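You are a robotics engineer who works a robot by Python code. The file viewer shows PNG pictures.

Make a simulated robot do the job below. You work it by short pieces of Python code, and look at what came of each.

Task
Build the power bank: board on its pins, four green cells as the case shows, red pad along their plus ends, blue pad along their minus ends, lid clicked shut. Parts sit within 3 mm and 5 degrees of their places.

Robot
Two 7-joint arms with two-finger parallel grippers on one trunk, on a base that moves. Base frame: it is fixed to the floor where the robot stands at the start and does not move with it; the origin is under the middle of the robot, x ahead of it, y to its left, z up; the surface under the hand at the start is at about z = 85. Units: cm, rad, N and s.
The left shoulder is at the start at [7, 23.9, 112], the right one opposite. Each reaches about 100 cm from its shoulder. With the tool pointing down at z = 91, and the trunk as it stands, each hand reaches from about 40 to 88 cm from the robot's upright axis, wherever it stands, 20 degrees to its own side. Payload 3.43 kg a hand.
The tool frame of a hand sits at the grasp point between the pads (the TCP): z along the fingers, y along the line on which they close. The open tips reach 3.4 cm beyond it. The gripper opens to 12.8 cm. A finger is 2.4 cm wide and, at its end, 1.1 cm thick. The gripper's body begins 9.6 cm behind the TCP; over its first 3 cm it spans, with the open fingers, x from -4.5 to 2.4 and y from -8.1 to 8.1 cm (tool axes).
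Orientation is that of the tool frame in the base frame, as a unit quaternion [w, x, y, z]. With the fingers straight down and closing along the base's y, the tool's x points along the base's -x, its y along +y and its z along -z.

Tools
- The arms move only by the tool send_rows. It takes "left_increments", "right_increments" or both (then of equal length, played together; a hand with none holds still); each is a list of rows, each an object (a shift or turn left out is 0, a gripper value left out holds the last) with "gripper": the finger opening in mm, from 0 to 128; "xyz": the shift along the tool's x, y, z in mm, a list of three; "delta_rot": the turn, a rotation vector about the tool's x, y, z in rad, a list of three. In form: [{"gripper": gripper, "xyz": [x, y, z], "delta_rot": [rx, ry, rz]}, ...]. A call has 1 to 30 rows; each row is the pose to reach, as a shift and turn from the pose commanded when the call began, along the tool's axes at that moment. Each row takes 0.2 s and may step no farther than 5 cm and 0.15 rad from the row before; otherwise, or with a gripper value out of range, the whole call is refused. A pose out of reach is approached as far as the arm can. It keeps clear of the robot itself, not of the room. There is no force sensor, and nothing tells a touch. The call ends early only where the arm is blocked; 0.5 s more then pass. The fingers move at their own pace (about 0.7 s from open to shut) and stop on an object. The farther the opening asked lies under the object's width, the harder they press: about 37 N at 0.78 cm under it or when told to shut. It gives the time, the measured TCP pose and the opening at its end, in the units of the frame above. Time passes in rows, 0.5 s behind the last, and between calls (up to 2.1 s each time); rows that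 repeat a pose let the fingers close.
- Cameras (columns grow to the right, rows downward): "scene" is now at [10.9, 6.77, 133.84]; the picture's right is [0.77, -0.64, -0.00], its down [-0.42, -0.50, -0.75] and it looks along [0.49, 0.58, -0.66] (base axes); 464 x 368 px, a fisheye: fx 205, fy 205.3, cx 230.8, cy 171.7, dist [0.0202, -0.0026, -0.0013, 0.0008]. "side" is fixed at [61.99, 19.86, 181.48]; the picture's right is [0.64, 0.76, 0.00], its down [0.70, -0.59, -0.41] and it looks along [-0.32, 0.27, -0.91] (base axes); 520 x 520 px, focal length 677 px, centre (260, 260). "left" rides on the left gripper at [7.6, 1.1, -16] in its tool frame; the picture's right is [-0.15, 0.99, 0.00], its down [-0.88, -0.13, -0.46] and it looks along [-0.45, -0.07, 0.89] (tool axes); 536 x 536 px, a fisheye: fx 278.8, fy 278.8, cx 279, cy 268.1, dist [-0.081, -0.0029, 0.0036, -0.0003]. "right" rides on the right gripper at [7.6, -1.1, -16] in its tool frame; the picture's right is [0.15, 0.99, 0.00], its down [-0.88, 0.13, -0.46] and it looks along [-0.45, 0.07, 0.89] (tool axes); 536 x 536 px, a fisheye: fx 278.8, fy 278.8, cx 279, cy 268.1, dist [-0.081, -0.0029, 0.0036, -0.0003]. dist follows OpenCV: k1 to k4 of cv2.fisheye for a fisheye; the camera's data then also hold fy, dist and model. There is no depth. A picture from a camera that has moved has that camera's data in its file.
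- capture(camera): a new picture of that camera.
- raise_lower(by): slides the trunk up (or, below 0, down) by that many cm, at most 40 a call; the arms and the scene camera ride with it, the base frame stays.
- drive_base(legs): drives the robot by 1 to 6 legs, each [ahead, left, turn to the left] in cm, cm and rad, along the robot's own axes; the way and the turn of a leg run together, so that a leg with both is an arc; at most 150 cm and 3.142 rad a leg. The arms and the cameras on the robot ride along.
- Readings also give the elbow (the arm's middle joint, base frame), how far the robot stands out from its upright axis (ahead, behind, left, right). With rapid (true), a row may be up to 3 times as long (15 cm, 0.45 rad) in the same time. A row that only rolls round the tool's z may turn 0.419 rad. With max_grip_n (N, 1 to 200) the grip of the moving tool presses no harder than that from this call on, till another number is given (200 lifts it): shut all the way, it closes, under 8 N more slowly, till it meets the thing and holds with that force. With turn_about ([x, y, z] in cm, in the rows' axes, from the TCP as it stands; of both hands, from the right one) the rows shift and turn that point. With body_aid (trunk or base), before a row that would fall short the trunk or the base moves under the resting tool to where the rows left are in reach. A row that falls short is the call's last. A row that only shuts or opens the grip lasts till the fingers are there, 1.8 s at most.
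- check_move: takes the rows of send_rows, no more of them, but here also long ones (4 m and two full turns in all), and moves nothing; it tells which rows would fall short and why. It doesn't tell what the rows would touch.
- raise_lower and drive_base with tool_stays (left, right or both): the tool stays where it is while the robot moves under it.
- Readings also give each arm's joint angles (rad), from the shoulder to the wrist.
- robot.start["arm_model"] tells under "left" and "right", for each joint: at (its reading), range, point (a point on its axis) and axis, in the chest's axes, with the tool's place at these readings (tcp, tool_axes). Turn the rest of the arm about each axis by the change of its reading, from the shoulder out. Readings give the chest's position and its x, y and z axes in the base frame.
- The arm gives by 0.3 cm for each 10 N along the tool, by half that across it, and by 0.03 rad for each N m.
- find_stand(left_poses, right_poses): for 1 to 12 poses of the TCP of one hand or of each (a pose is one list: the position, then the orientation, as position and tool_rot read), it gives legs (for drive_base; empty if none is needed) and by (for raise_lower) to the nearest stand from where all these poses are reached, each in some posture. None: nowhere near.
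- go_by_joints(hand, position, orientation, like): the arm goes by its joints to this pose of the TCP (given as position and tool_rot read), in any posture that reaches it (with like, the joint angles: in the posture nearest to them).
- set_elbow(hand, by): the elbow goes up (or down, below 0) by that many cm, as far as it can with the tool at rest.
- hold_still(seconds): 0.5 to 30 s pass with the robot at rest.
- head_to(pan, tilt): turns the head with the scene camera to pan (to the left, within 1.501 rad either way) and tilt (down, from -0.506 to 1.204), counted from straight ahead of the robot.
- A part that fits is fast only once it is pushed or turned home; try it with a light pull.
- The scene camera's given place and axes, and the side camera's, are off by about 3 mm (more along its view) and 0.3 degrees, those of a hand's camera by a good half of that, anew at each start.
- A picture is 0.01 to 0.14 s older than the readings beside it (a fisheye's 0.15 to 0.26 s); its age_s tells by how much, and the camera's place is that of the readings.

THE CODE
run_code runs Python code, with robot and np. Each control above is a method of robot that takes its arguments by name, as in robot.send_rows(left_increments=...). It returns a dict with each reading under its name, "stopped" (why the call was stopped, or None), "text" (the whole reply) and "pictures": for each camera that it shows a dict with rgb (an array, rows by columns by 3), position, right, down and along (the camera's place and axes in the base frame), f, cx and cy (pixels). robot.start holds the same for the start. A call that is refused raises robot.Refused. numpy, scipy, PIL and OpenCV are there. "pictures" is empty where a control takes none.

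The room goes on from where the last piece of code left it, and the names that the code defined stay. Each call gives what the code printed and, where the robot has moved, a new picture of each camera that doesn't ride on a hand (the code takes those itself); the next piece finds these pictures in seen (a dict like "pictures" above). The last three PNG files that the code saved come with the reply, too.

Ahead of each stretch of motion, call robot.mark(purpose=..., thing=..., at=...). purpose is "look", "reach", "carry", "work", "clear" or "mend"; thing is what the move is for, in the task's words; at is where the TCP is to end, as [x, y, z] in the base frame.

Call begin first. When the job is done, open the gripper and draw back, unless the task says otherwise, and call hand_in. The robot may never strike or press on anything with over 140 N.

Request:
begin()

```text
The code runs in /workdir/runs/start0.
time: 0.0
left_position: [35.86, 45.18, 110.97]
left_tool_rot: [-0.002, 0.0, 1.0, -0.001]
left_opening: 12.79
left_joint angles: [2.414, 1.414, -1.756, 2.178, 2.075, -2.012, 0.867]
left_elbow: [13.98, 65.78, 118.77]
right_position: [59.33, 10.69, 111.72]
right_tool_rot: [-0.001, -0.001, 1.0, -0.001]
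right_opening: 12.83
right_joint angles: [1.751, -0.059, -1.15, 1.23, 1.611, -2.012, 1.337]
right_elbow: [48.79, -18.38, 121.02]
trunk travel left (down, up): [-60.0, 34.0]
robot x, y, heading: [0.03, -0.08, -0.002]
stands out: [64.1, 29.9, 73.5, 30.1]
chest position: [0.34, 0.04, 111.97]
chest axes: [[1.0, 0.0, -0.0034], [0.0, 1.0, -0.0023], [0.0034, 0.0023, 1.0]]
head pan, tilt: [0.871, 0.712]
at 0 s; pictures: scene, side
```

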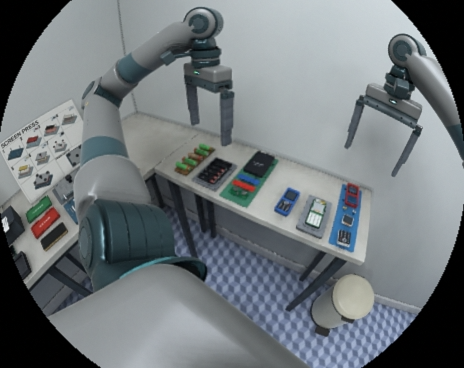

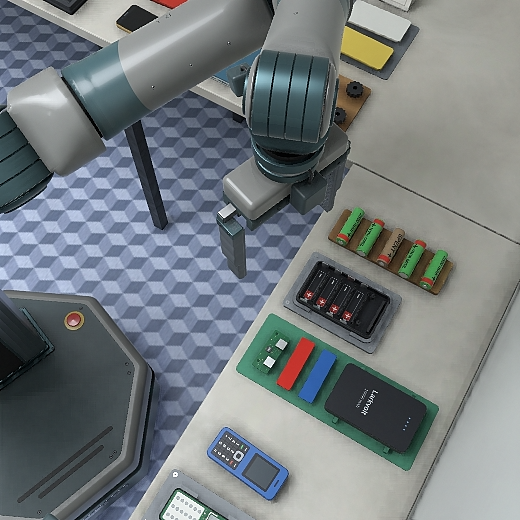

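```python
from PIL import Image
import cv2, json
print(robot.start.keys())
print(robot.start['text'])
P=robot.start['pictures']
for k,v in P.items():
    print(k,{a:(b if a!='rgb' else b.shape) for a,b in v.items()})
def save(img,name,box=None,s=1):
    im=Image.fromarray(np.asarray(img).astype(np.uint8))
    if box: im=im.crop(box)
    if s!=1: im=im.resize((int(im.width*s),int(im.height*s)),Image.BICUBIC)
    im.save(name)
save(P['side']['rgb'],'a.png',(220,180,480,490),4)
L=robot.capture(camera='left'); R=robot.capture(camera='right')
print(L['text'])
save(L['pictures']['left']['rgb'],'l.png',s=2)
save(R['pictures']['right']['rgb'],'r.png',s=2)
print(robot.start['arm_model'])
```

```text
dict_keys(['stopped', 'text', 'time', 'left_position', 'left_tool_rot', 'left_opening', 'left_joint angles', 'left_elbow', 'right_position', 'right_tool_rot', 'right_opening', 'right_joint angles', 'right_elbow', 'trunk travel left (down, up)', 'robot x, y, heading', 'stands out', 'chest position', 'chest axes', 'head pan, tilt', 'pictures', 'arm_model'])
time: 0.0
left_position: [35.86, 45.18, 110.97]
left_tool_rot: [-0.002, 0.0, 1.0, -0.001]
left_opening: 12.79
left_joint angles: [2.414, 1.414, -1.756, 2.178, 2.075, -2.012, 0.867]
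left_elbow: [13.98, 65.78, 118.77]
right_position: [59.33, 10.69, 111.72]
right_tool_rot: [-0.001, -0.001, 1.0, -0.001]
right_opening: 12.83
right_joint angles: [1.751, -0.059, -1.15, 1.23, 1.611, -2.012, 1.337]
right_elbow: [48.79, -18.38, 121.02]
trunk travel left (down, up): [-60.0, 34.0]
robot x, y, heading: [0.03, -0.08, -0.002]
stands out: [64.1, 29.9, 73.5, 30.1]
chest position: [0.34, 0.04, 111.97]
chest axes: [[1.0, 0.0, -0.0034], [0.0, 1.0, -0.0023], [0.0034, 0.0023, 1.0]]
head pan, tilt: [0.871, 0.712]
scene {'position': array([ 10.9 ,   6.77, 133.84]), 'right': array([ 0.765 , -0.6441, -0.0011]), 'down': array([-0.4235, -0.5016, -0.7544]), 'along': array([ 0.4853,  0.5775, -0.6564]), 'f': 205.0, 'cx': 230.8, 'cy': 171.7, 'fy': 205.3, 'dist': array([ 0.0202, -0.0026, -0.0013,  0.0008]), 'model': 'fisheye', 'age_s': 0.241, 'rgb': (368, 464, 3)}
right {'position': array([ 51.71,   9.48, 127.57]), 'right': array([-1.467e-01,  9.892e-01, -8.000e-04]), 'down': array([0.8811, 0.131 , 0.4543]), 'along': array([ 0.4495,  0.0659, -0.8908]), 'f': 278.8, 'cx': 279.0, 'cy': 268.1, 'fy': 278.8, 'dist': array([-0.081 , -0.0029,  0.0036, -0.0003]), 'model': 'fisheye', 'age_s': 0.189, 'rgb': (536, 536, 3)}
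left {'position': array([ 28.49,  46.21, 126.81]), 'right': array([ 0.1456,  0.9893, -0.001 ]), 'down': array([ 0.8812, -0.1292,  0.4548]), 'along': array([ 0.4498, -0.0671, -0.8906]), 'f': 278.8, 'cx': 279.0, 'cy': 268.1, 'fy': 278.8, 'dist': array([-0.081 , -0.0029,  0.0036, -0.0003]), 'model': 'fisheye', 'age_s': 0.228, 'rgb': (536, 536, 3)}
side {'position': array([ 61.99,  19.86, 181.48]), 'right': array([0.6443, 0.7648, 0.    ]), 'down': array([ 0.6966, -0.5869, -0.4127]), 'along': array([-0.3156,  0.2659, -0.9109]), 'f': 677.0, 'cx': 260.0, 'cy': 260.0, 'age_s': 0.066, 'rgb': (520, 520, 3)}
taken
{'left': {'at': [2.41379, 1.41372, -1.75598, 2.17765, 2.07537, -2.01271, 0.86673], 'range': [[-1.15192, 2.96706], [-0.40143, 2.56563], [-2.56563, 2.56563], [0.03491, 2.51327], [-2.86234, 2.86234], [-2.00713, 2.00713], [-3.00197, 3.00197]], 'point': [[6.61, 16.07, 0.1], [6.61, 23.68, 0.11], [7.95, 36.37, 1.65], [13.6, 65.48, 7.2], [21.61, 60.4, 13.27], [34.95, 44.59, 23.07], [34.98, 44.61, 17.57]], 'axis': [[0.0, -1.0, -0.0023], [-0.7489, -0.0016, 0.6627], [-0.1036, -0.9874, -0.1194], [0.6155, 0.0307, -0.7875], [-0.5827, 0.6906, -0.4285], [-0.7622, -0.6473, -0.0069], [-0.0059, -0.0037, 1.0]], 'slides': [False, False, False, False, False, False, False], 'tcp': [35.09, 44.68, -0.53], 'tool_axes': [[-1.0, -0.0001, -0.0059], [-0.0001, 1.0, 0.0037], [0.0059, 0.0037, -1.0]]}, 'right': {'at': [1.75057, -0.05917, -1.15104, 1.23063, 1.61024, -2.01184, 1.33605], 'range': [[-1.15192, 2.96706], [-0.40143, 2.56563], [-2.56563, 2.56563], [0.03491, 2.51327], [-2.86234, 2.86234], [-2.00713, 2.00713], [-3.00197, 3.00197]], 'point': [[6.61, -16.59, 0.02], [6.61, -24.21, 0.0], [19.23, -23.45, 2.34], [48.25, -18.72, 9.08], [53.64, -10.07, 13.86], [58.38, 10.03, 23.73], [58.42, 10.05, 18.23]],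 'axis': [[0.0, -1.0, -0.0023], [0.1822, 0.0023, -0.9833], [0.9815, 0.0588, 0.182], [-0.1426, -0.409, 0.9013], [0.2073, 0.8781, 0.4312], [0.9727, -0.2321, 0.0049], [0.0059, 0.0035, -1.0]], 'slides': [False, False, False, False, False, False, False], 'tcp': [58.52, 10.11, 0.13], 'tool_axes': [[-1.0, -0.0005, -0.0059], [-0.0005, 1.0, 0.0035], [0.0059, 0.0035, -1.0]]}}
at 0 s; pictures: a.png, l.png, r.png
```

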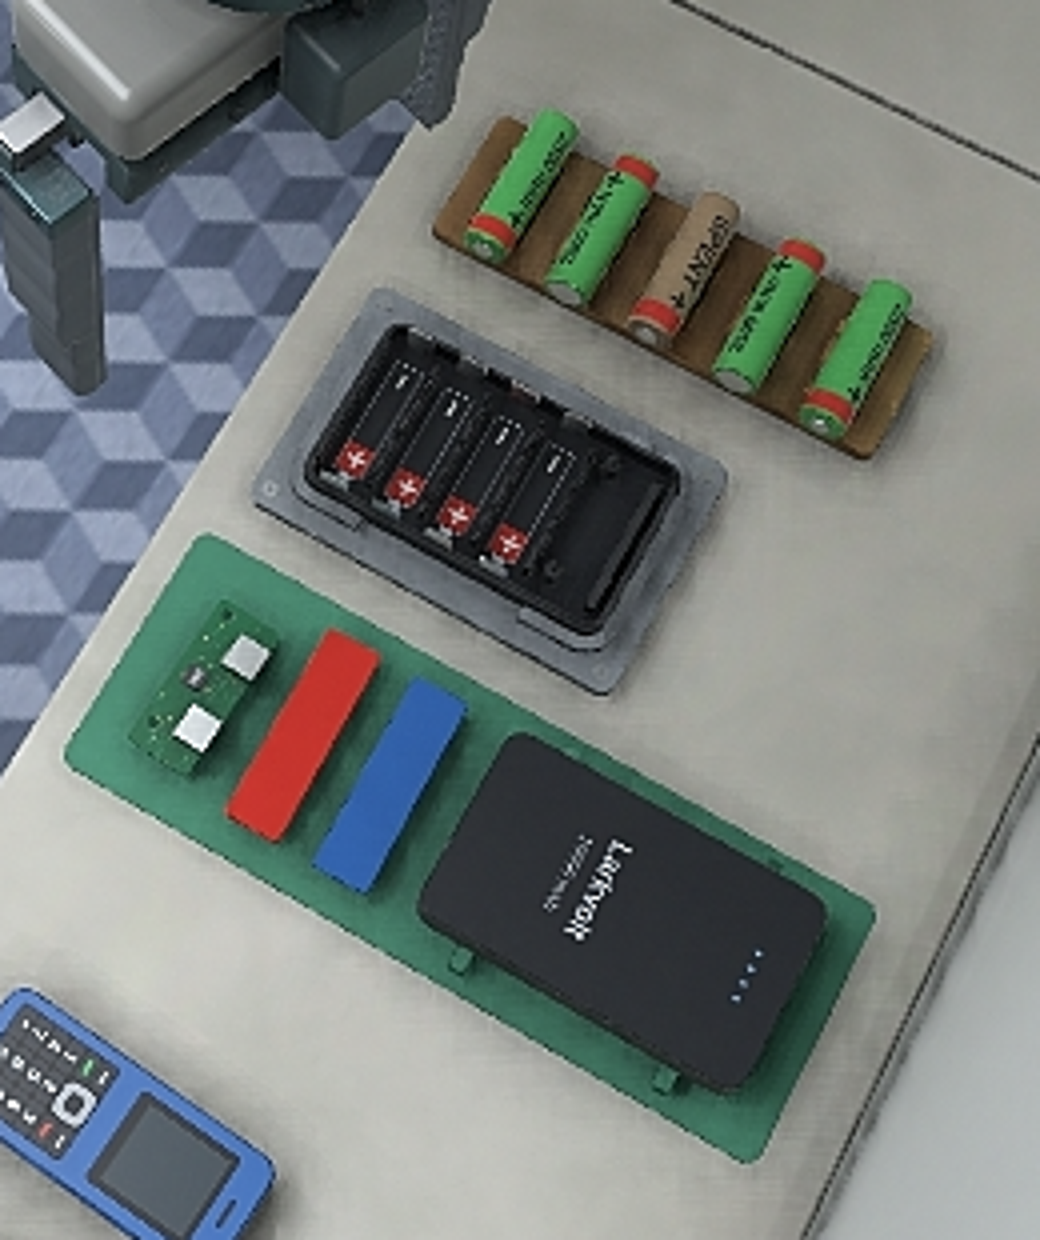

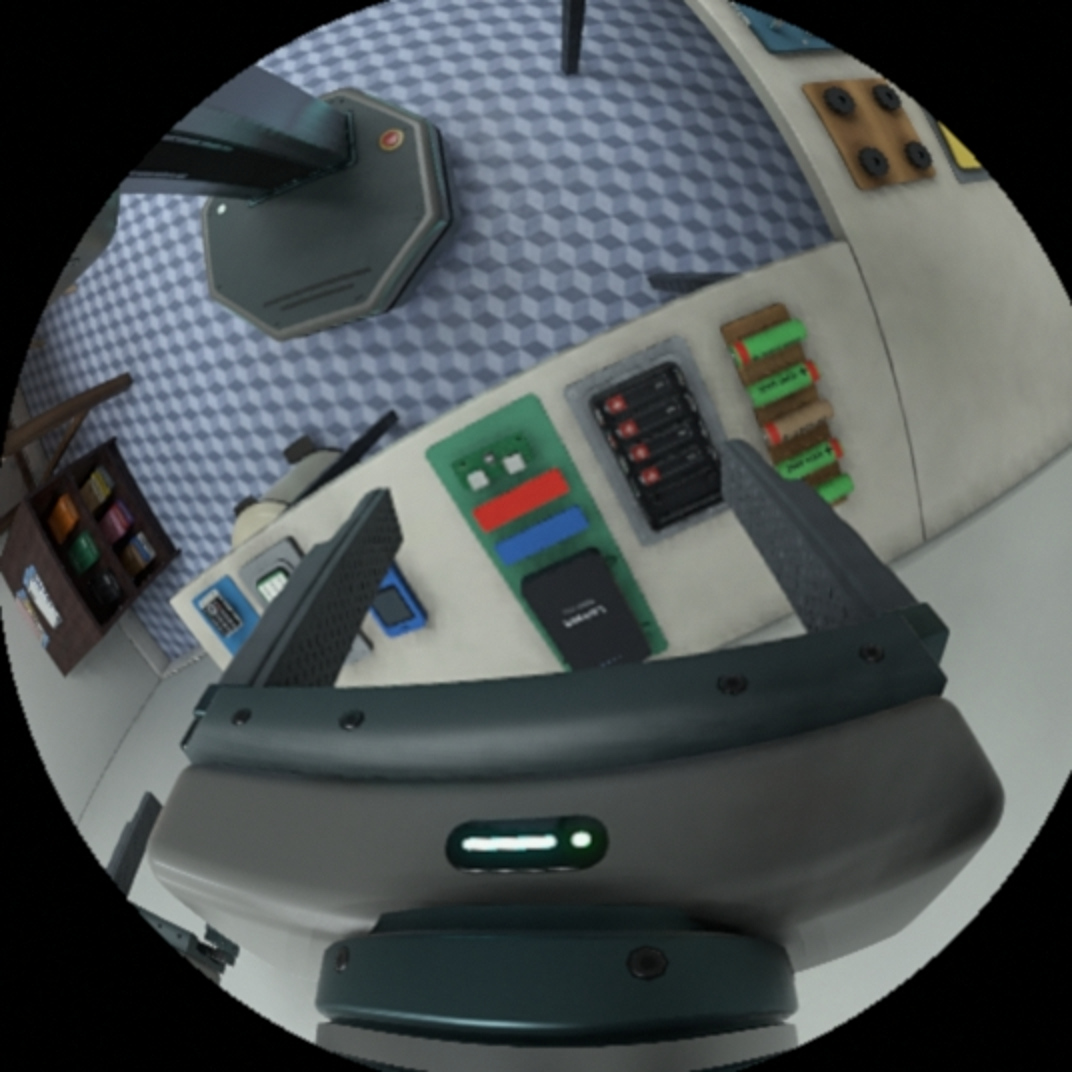

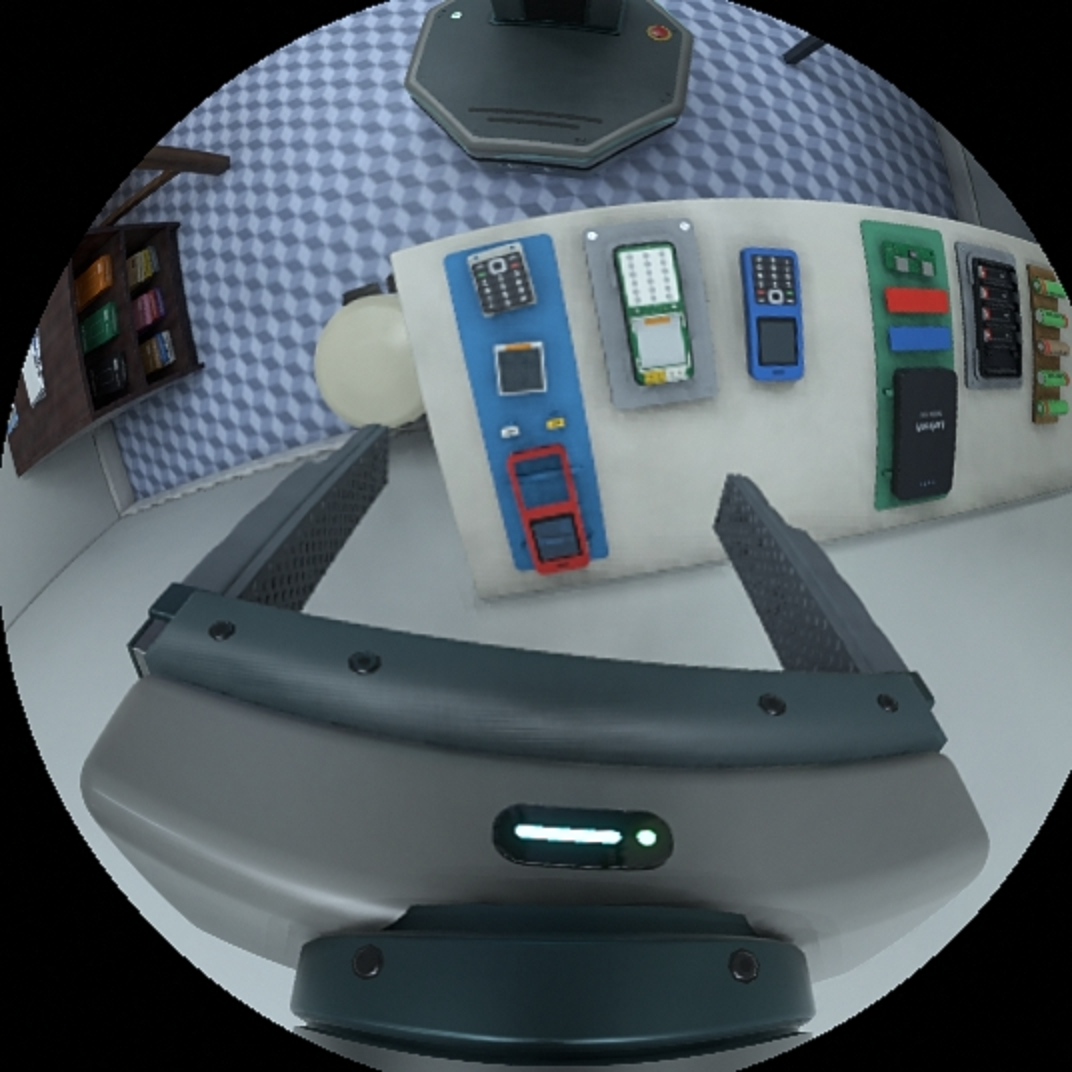

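```python
from scipy.spatial.transform import Rotation as Rot
from scipy.optimize import least_squares
from PIL import ImageDraw
def proj(c,X):
    X=np.asarray(X,float); d=X-np.asarray(c['position'])
    x=d@np.asarray(c['right']); y=d@np.asarray(c['down']); z=d@np.asarray(c['along'])
    if c.get('model')=='fisheye':
        r=np.hypot(x,y); th=np.arctan2(r,z); k=c['dist']
        td=th*(1+k[0]*th**2+k[1]*th**4+k[2]*th**6+k[3]*th**8)
        s=td/np.maximum(r,1e-9)
        return np.stack([c['cx']+c['f']*x*s,c['cy']+c.get('fy',c['f'])*y*s],-1)
    return np.stack([c['cx']+c['f']*x/z,c['cy']+c['f']*y/z],-1)
def ray(c,uv):
    u,v=uv
    x=(u-c['cx'])/c['f']; y=(v-c['cy'])/c.get('fy',c['f'])
    if c.get('model')=='fisheye':
        td=np.hypot(x,y); k=c['dist']; th=td
        for i in range(30):
            th=th-(th*(1+k[0]*th**2+k[1]*th**4+k[2]*th**6+k[3]*th**8)-td)/(1+3*k[0]*th**2+5*k[1]*th**4+7*k[2]*th**6+9*k[3]*th**8)
        d=np.array([x/td*np.sin(th),y/td*np.sin(th),np.cos(th)])
    else: d=np.array([x,y,1.]); d/=np.linalg.norm(d)
    return d[0]*np.asarray(c['right'])+d[1]*np.asarray(c['down'])+d[2]*np.asarray(c['along'])
def hit(c,uv,z):
    d=ray(c,uv); p=np.asarray(c['position']); return p+d*(z-p[2])/d[2]
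def tri(obs):
    A=np.zeros((3,3));b=np.zeros(3)
    for c,uv in obs:
        d=ray(c,uv);M=np.eye(3)-np.outer(d,d);A+=M;b+=M@np.asarray(c['position'])
    X=np.linalg.solve(A,b)
    return X,[np.round(proj(c,X)-np.array(uv),2) for c,uv in obs]
def ortho(c,z,x0,x1,y0,y1,s=30,grid=1,yaw=0,org=(0,0),lab=True):
    # image: up=+x, left=+y
    H=int((x1-x0)*s);W=int((y1-y0)*s)
    xs=x1-(np.arange(H)+.5)/s; ys=y1-(np.arange(W)+.5)/s
    X,Y=np.meshgrid(xs,ys,indexing='ij')
    Xw=org[0]+np.cos(yaw)*X-np.sin(yaw)*Y; Yw=org[1]+np.sin(yaw)*X+np.cos(yaw)*Y
    uv=proj(c,np.stack([Xw,Yw,np.full_like(X,z)],-1)).astype(np.float32)
    im=cv2.remap(np.ascontiguousarray(c['rgb']),uv[...,0],uv[...,1],cv2.INTER_CUBIC)
    im=Image.fromarray(im)
    if grid:
        d=ImageDraw.Draw(im)
        for x in np.arange(np.ceil(x0/grid)*grid,x1,grid):
            r=(x1-x)*s; d.line([(0,r),(8,r)],fill=(255,255,0)); d.text((10,r-5),'%g'%x,fill=(255,255,0))
            for y in np.arange(np.ceil(y0/grid)*grid,y1,grid):
                q=(y1-y)*s; d.point([(q,r),(q-1,r),(q,r-1),(q-1,r-1)],fill=(255,255,0))
        for y in np.arange(np.ceil(y0/grid)*grid,y1,grid):
            q=(y1-y)*s; d.line([(q,0),(q,8)],fill=(255,255,0)); d.text((q-5,10),'%g'%y,fill=(255,255,0))
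    return im
S0=P['side'];L0=L['pictures']['left'];R0=R['pictures']['right'];C0=P['scene']
ortho(S0,85,30,70,28,68,s=28,grid=2).save('a.png')
ortho(L0,85,30,70,28,68,s=28,grid=2).save('b.png')
ortho(R0,85,30,70,28,68,s=28,grid=2).save('c.png')
```

```text
at 0 s; pictures: a.png, b.png, c.png
```

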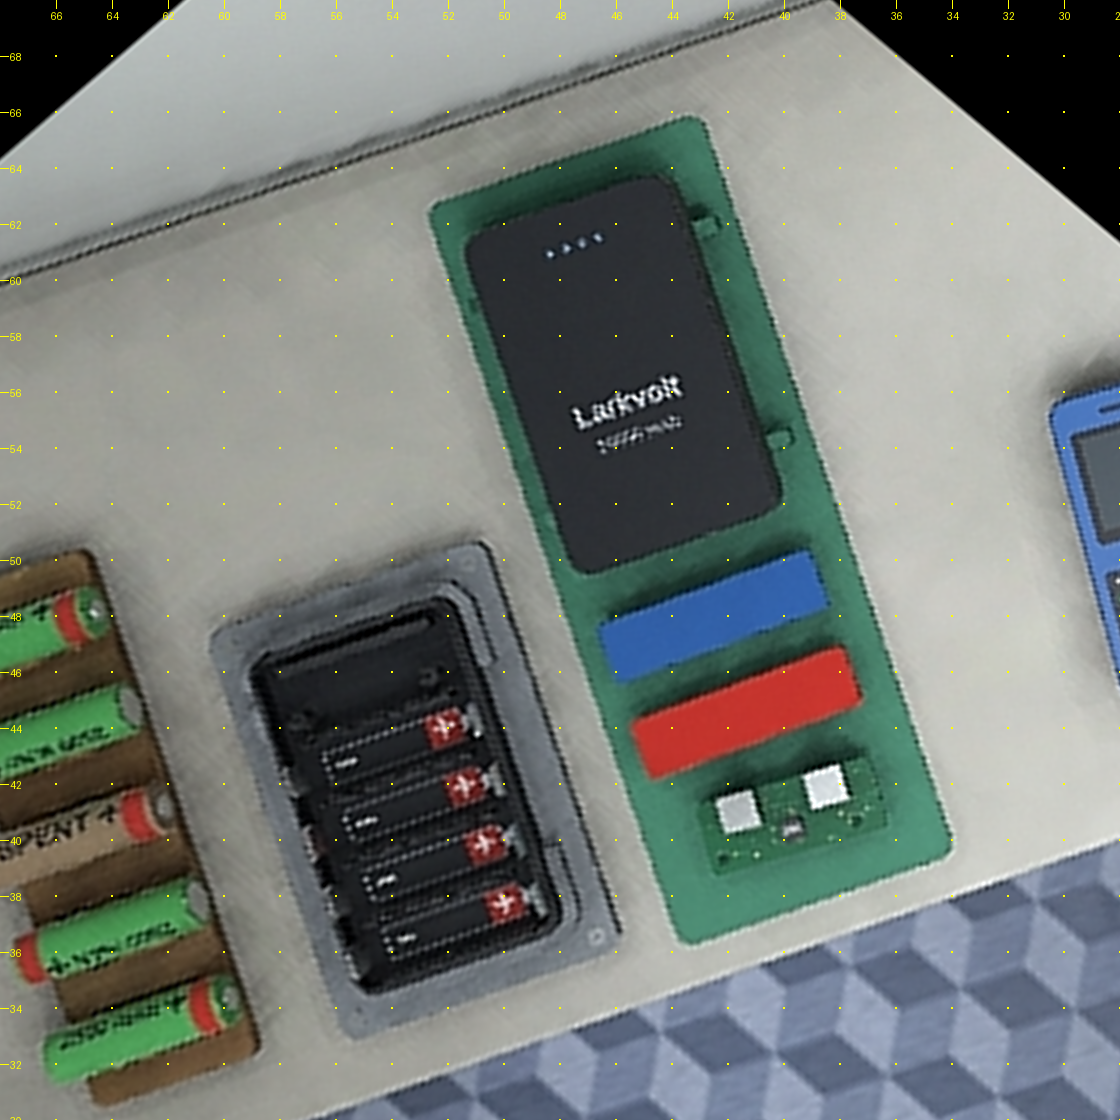

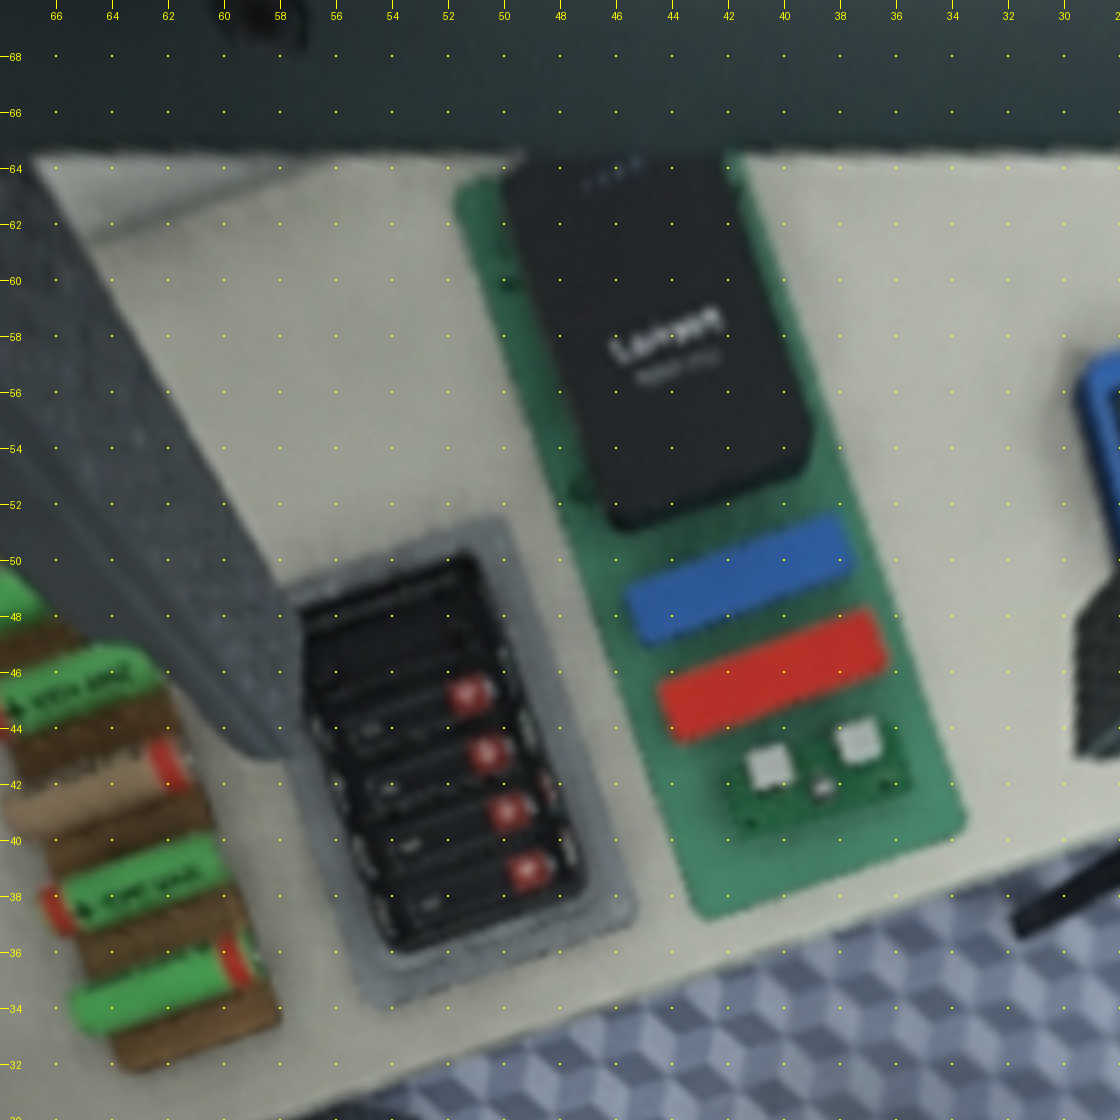

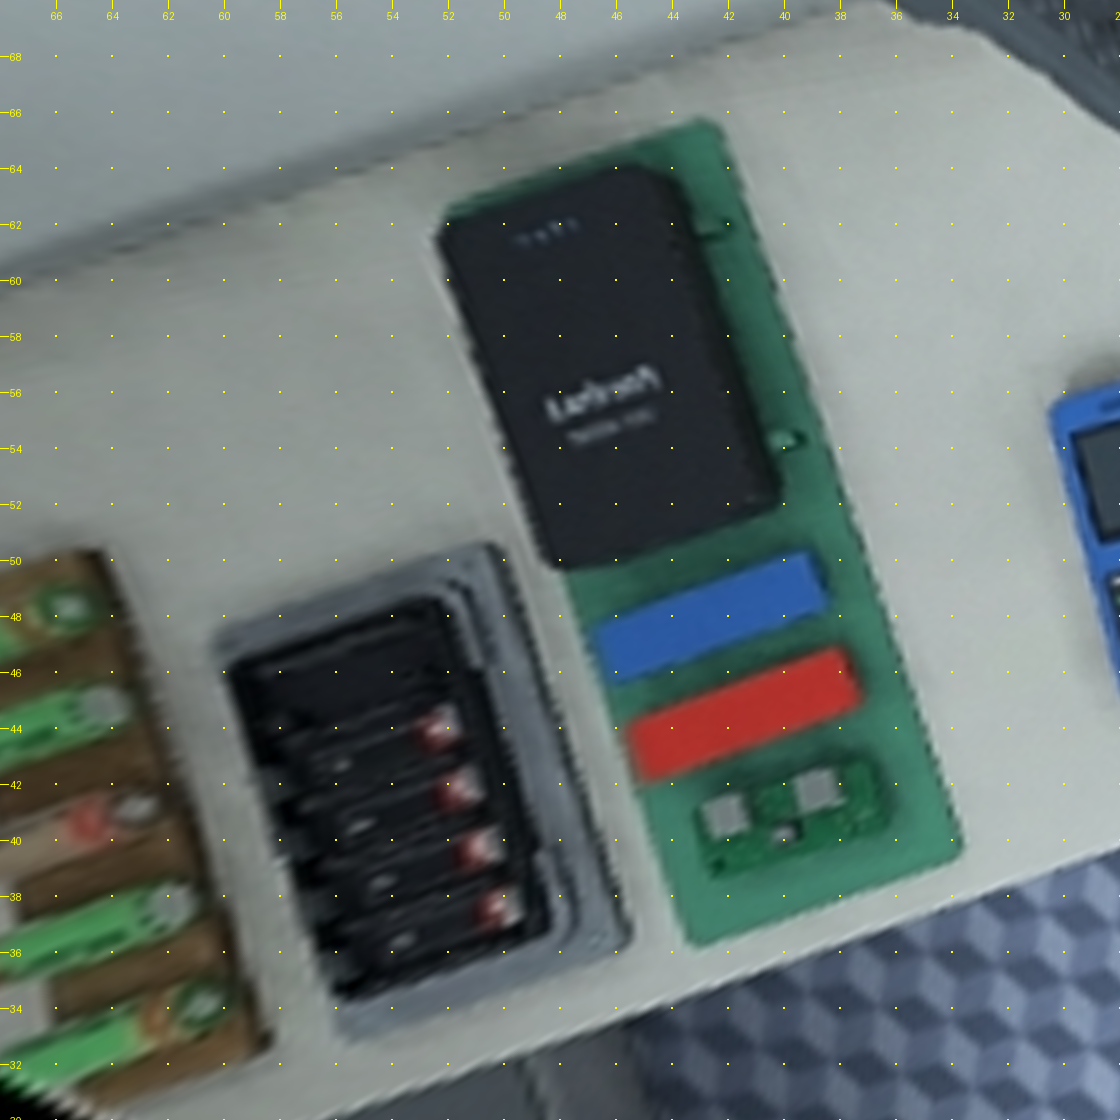

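```python
YAW=np.radians(18.0)
def zoom(c,box,s=8,gamma=1.0,step=10):
    im=Image.fromarray(np.asarray(c['rgb'])).crop(box)
    im=im.resize((im.width*s,im.height*s),Image.BICUBIC)
    a=(np.asarray(im)/255.)**gamma
    im=Image.fromarray((a*255).astype(np.uint8)); d=ImageDraw.Draw(im)
    for u in range((box[0]//step+1)*step,box[2],step):
        q=(u-box[0]+.5)*s; d.line([(q,0),(q,8)],fill=(255,255,0)); d.text((q-8,10),str(u),fill=(255,255,0))
    for v in range((box[1]//step+1)*step,box[3],step):
        q=(v-box[1]+.5)*s; d.line([(0,q),(8,q)],fill=(255,255,0)); d.text((10,q-5),str(v),fill=(255,255,0))
    return im
zoom(S0,(275,245,410,360),8,0.55).save('a.png')
zoom(S0,(230,305,350,415),9,0.8).save('b.png')
zoom(C0,(165,135,290,215),9,0.7).save('c.png')
```

```text
at 0 s; pictures: a.png, b.png, c.png
```

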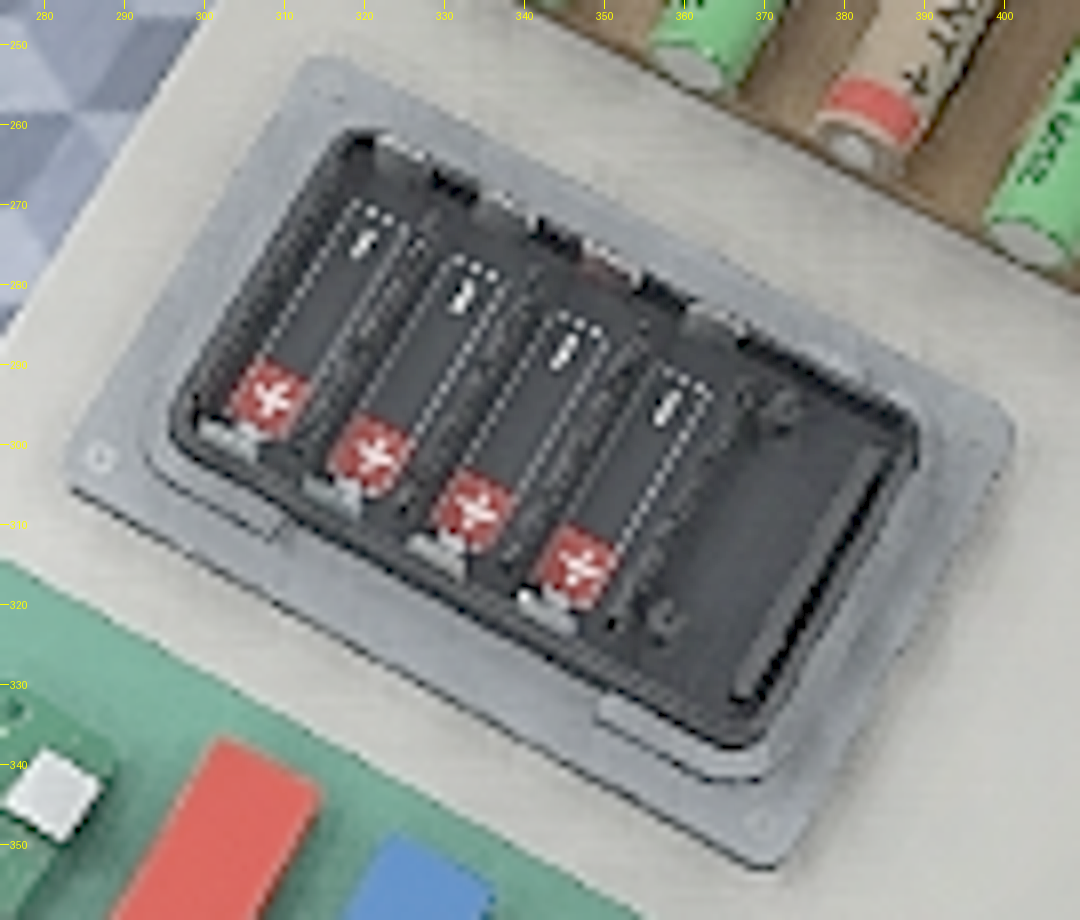

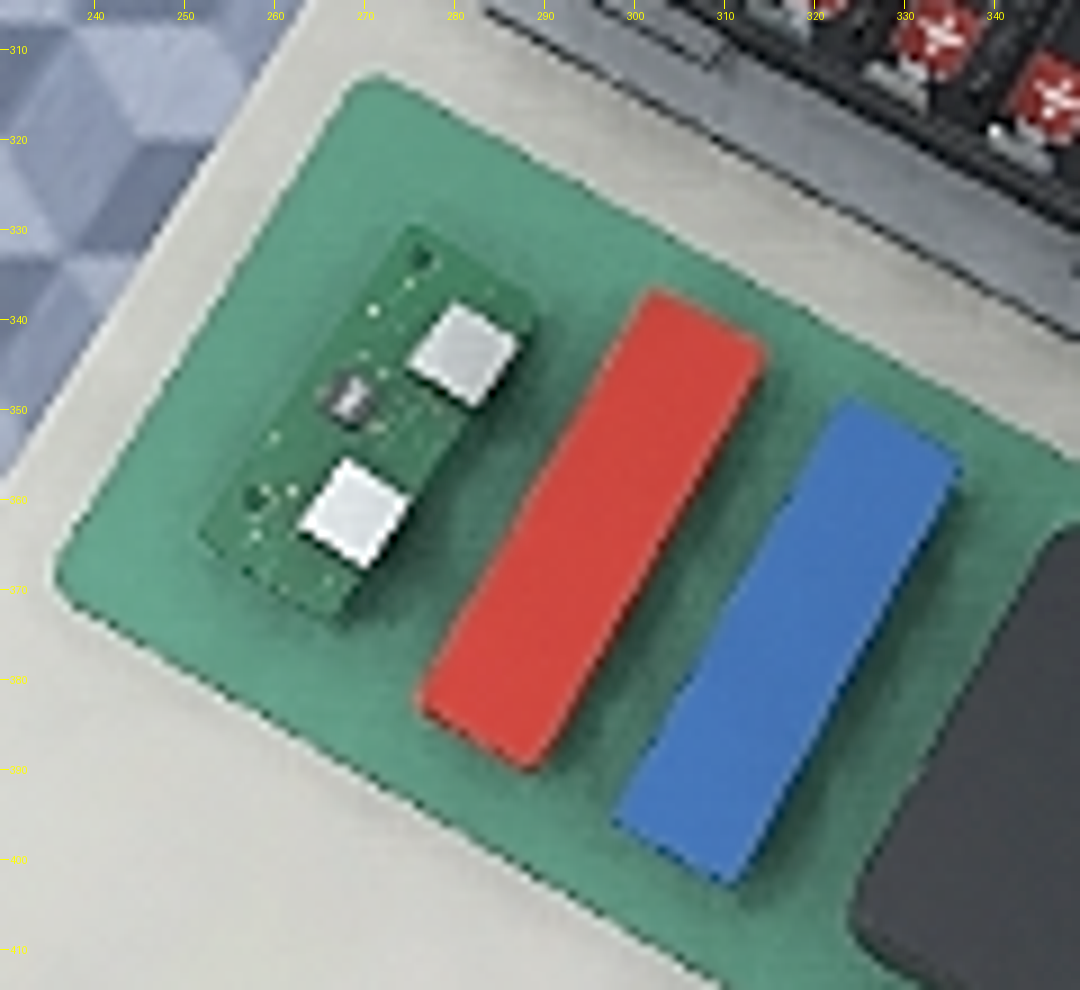

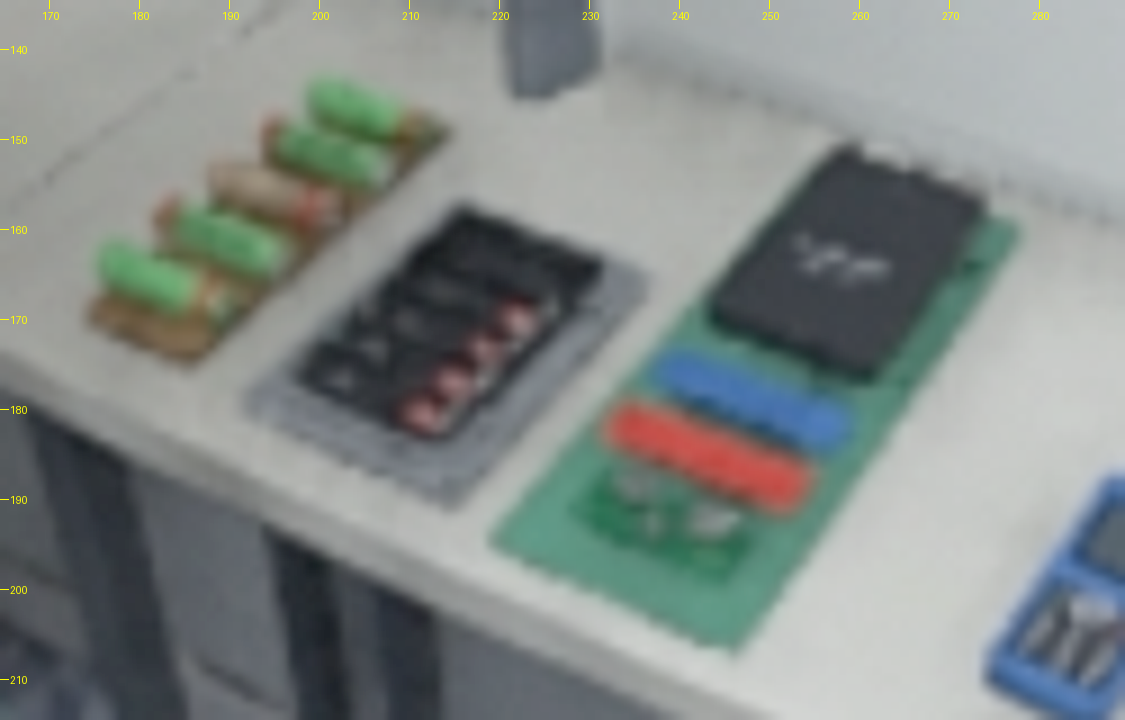

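```python
def o2p(c,q,z=85,x1=70,y1=68,s=28): return proj(c,[x1-q[1]/s,y1-q[0]/s,z])
F={'usbL':[(737,811),(770,767),(727,816)],'usbR':[(826,786),(858,741),(816,790)],'ind':[(793,828),(823,790),(783,833)],
'red':[(747,712),(772,677),(743,714)],'blue':[(713,616),(740,580),(710,617)],
'm1':[(399,938),(429,903),(402,939)],'m2':[(385,881),(409,846),(381,882)],'m3':[(366,821),(389,789),(361,824)],'m4':[(346,762),(370,731),(341,765)],
'led':[(575,246),(612,175),(548,232)],'logo':[(627,402),(666,335),(604,393)],'matNL':[(684,941),(706,918),(692,944)],'matNR':[(952,852),(966,826),(961,853)],'matFL':[(432,207),(456,194),(443,208)]}
for k,v in F.items():
    X,r=tri([(c,o2p(c,q)) for c,q in zip((S0,L0,R0),v)])
    X2,r2=tri([(c,o2p(c,q)) for c,q in zip((S0,R0),(v[0],v[2]))])
    X3,r3=tri([(c,o2p(c,q)) for c,q in zip((S0,L0),(v[0],v[1]))])
    print(k,X.round(2),np.array(r).round(1).tolist(),X2.round(2),X3.round(2))
```

```text
usbL [41.58 40.84 87.16] [[-1.5, 1.9], [-0.1, -1.9], [1.6, 1.8]] [41.1  41.54 85.64] [41.65 40.96 87.93]
usbR [42.46 37.8  87.13] [[-1.2, 1.7], [-0.4, -1.9], [1.6, 1.7]] [42.01 38.37 85.69] [42.52 37.96 87.8 ]
ind [40.92 38.99 86.95] [[-1.3, 1.5], [-0.1, -1.5], [1.3, 1.5]] [40.51 39.54 85.68] [40.99 39.11 87.57]
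red [44.91 40.68 86.56] [[-1.3, 1.6], [-0.1, -1.6], [1.4, 1.5]] [44.58 41.27 85.24] [44.94 40.78 87.18]
blue [48.26 41.83 86.56] [[-1.6, 1.7], [0.2, -1.4], [1.3, 1.5]] [48.   42.5  85.17] [48.27 41.92 87.16]
m1 [37.09 52.64 86.51] [[-2.0, 3.2], [1.1, -2.2], [1.5, 1.5]] [36.43 53.82 84.83] [37.2  52.47 87.91]
m2 [39.07 53.25 86.54] [[-1.4, 2.5], [0.6, -2.0], [1.2, 1.3]] [38.57 54.19 85.19] [39.14 53.12 87.63]
m3 [41.09 53.97 86.48] [[-1.7, 2.1], [0.7, -1.7], [1.0, 1.4]] [40.68 54.85 85.22] [41.15 53.87 87.32]
m4 [43.13 54.66 86.45] [[-1.9, 2.0], [1.0, -1.5], [0.9, 1.3]] [42.78 55.57 85.21] [43.18 54.58 87.17]
led [61.24 46.31 87.73] [[-1.9, 1.8], [0.8, -1.0], [1.0, 1.2]] [61.28 46.99 86.6 ] [61.18 46.35 88.17]
logo [55.85 44.48 87.74] [[-1.9, 2.0], [0.6, -1.3], [1.2, 1.4]] [55.78 45.22 86.4 ] [55.8  44.54 88.29]
matNL [36.75 42.94 85.96] [[-1.5, 2.1], [0.2, -1.8], [1.4, 1.4]] [36.18 43.69 84.48] [36.86 43.02 86.91]
matNR [39.91 33.65 85.77] [[-0.6, 1.9], [-1.0, -2.0], [1.8, 1.6]] [39.36 34.11 84.23] [40.   33.87 86.47]
matFL [62.57 51.93 85.53] [[-2.4, 1.9], [1.4, -0.5], [0.6, 0.8]] [62.66 52.74 84.46] [62.53 51.93 85.85]
at 0 s; pictures: none, as the robot has not moved
```

```python
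def q2R(q): return Rot.from_quat([q[1],q[2],q[3],q[0]])
def R2q(R):
    q=R.as_quat(); return [q[3],q[0],q[1],q[2]]
RD=Rot.from_matrix(np.diag([-1.,1,-1]))
def down(yaw_deg): return Rot.from_euler('z',yaw_deg,degrees=True)*RD
st={'p':np.array(robot.start['left_position']),'R':q2R(robot.start['left_tool_rot']),'g':128.,'last':robot.start}
st['cp']=st['p'].copy(); st['cR']=st['R']
def mkrows(poses):
    rows=[]
    for p,R,g in poses:
        r={'xyz':(st['cR'].inv().apply(np.asarray(p)-st['cp'])*10).tolist(),'delta_rot':(st['cR'].inv()*R).as_rotvec().tolist()}
        if g is not None: r['gripper']=float(g)
        rows.append(r)
    return rows
def yawof(R):
    m=(R*RD.inv()); e=m.as_euler('ZYX',degrees=True); return e
def send(poses,show=True,**kw):
    r=robot.send_rows(left_increments=mkrows(poses),**kw)
    st['cp']=np.array(poses[-1][0],float); st['cR']=poses[-1][1]
    for p,R,g in poses:
        if g is not None: st['g']=g
    st['p']=np.array(r['left_position']); st['R']=q2R(r['left_tool_rot']); st['last']=r
    if show: print('t',r['time'],'stopped',r['stopped'],'p',st['p'],'err',(st['p']-st['cp']).round(2),'ypr',yawof(st['R']).round(2),'open',r['left_opening'],'j',r['left_joint angles'])
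    if r['stopped']: print(r['text'])
    return r
def ease(n):
    t=np.arange(1,n+1)/n; return 0.5-0.5*np.cos(np.pi*t)
def line(p1,R1=None,g=None,n=None,v=3.0,w=0.14,p0=None,R0=None,g0=None):
    p0=st['cp'] if p0 is None else np.asarray(p0,float); R0=st['cR'] if R0 is None else R0; R1=R0 if R1 is None else R1
    g0=st['g'] if g0 is None else g0
    p1=np.asarray(p1,float); rv=(R1*R0.inv()).as_rotvec()
    if n is None: n=int(max(2,np.ceil(1.571*max(np.linalg.norm(p1-p0)/v,np.linalg.norm(rv)/w))))
    return [(p0+(p1-p0)*s,Rot.from_rotvec(rv*s)*R0,None if g is None else g0+(g-g0)*s) for s in ease(n)]
shots=[]
def shot(name=None):
    r=robot.capture(camera='left'); c=dict(r['pictures']['left']); c['tp']=st['p'].copy(); c['tR']=st['R']; c['name']=name; c['open']=st['last']['left_opening']
    shots.append(c); return c
L0['tp']=st['p'].copy(); L0['tR']=st['R']; L0['name']='start'; shots.append(L0)
for p,y in [((41,39.3,89),18),((41,39.3,89),108),((41,39.3,89),-72),((46,54,89),18),((33,62,90),108),((33,62,90),-72),((47,67,90),108),((47,67,90),-72),((57,45,90),18),((37,51,90),108),((37,51,90),-72)]:
    r=robot.check_move(left_increments=mkrows([(p,down(y),None)]))
    print(p,y,r['text'][:300])
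```

```text
(41, 39.3, 89) 18 every row is in reach
(41, 39.3, 89) 108 every row is in reach
(41, 39.3, 89) -72 every row is in reach
(46, 54, 89) 18 every row is in reach
(33, 62, 90) 108 every row is in reach
(33, 62, 90) -72 every row is in reach
(47, 67, 90) 108 every row is in reach
(47, 67, 90) -72 every row is in reach
(57, 45, 90) 18 every row is in reach
(37, 51, 90) 108 every row is in reach
(37, 51, 90) -72 every row is in reach
at 0 s; pictures: scene, side
```

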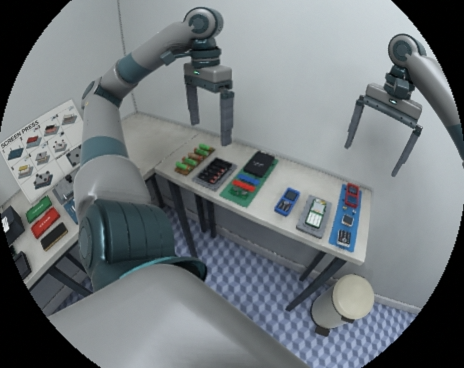

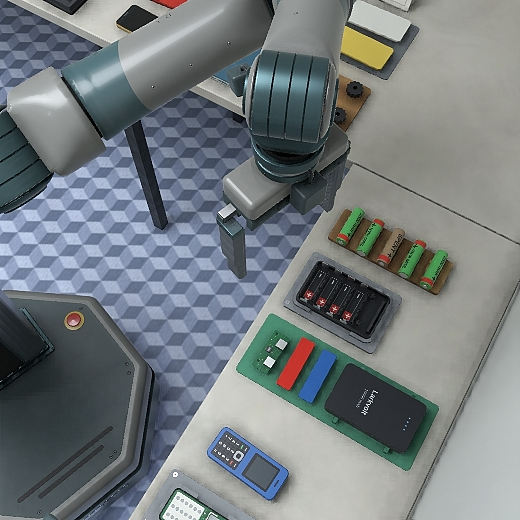

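```python
robot.mark(purpose='reach',thing='board',at=[41.4,39.2,89.3])
send(line([41.3,39.3,94.0],down(18),g=70))
c1=shot('overboard')
save(c1['rgb'],'a.png',s=2)
zoom(c1,(190,190,330,320),8,0.8).save('b.png')
zoom(c1,(340,170,490,330),7,0.55).save('c.png')
```

```text
t 3.7 stopped None p [41.27 39.19 94.07] err [-0.03 -0.11  0.07] ypr [17.83 -0.19 -0.26] open 7.02 j [2.053, 1.337, -1.934, 2.323, 1.716, -1.569, 1.279]
at 4 s; pictures: scene, side, a.png, b.png, c.png
```

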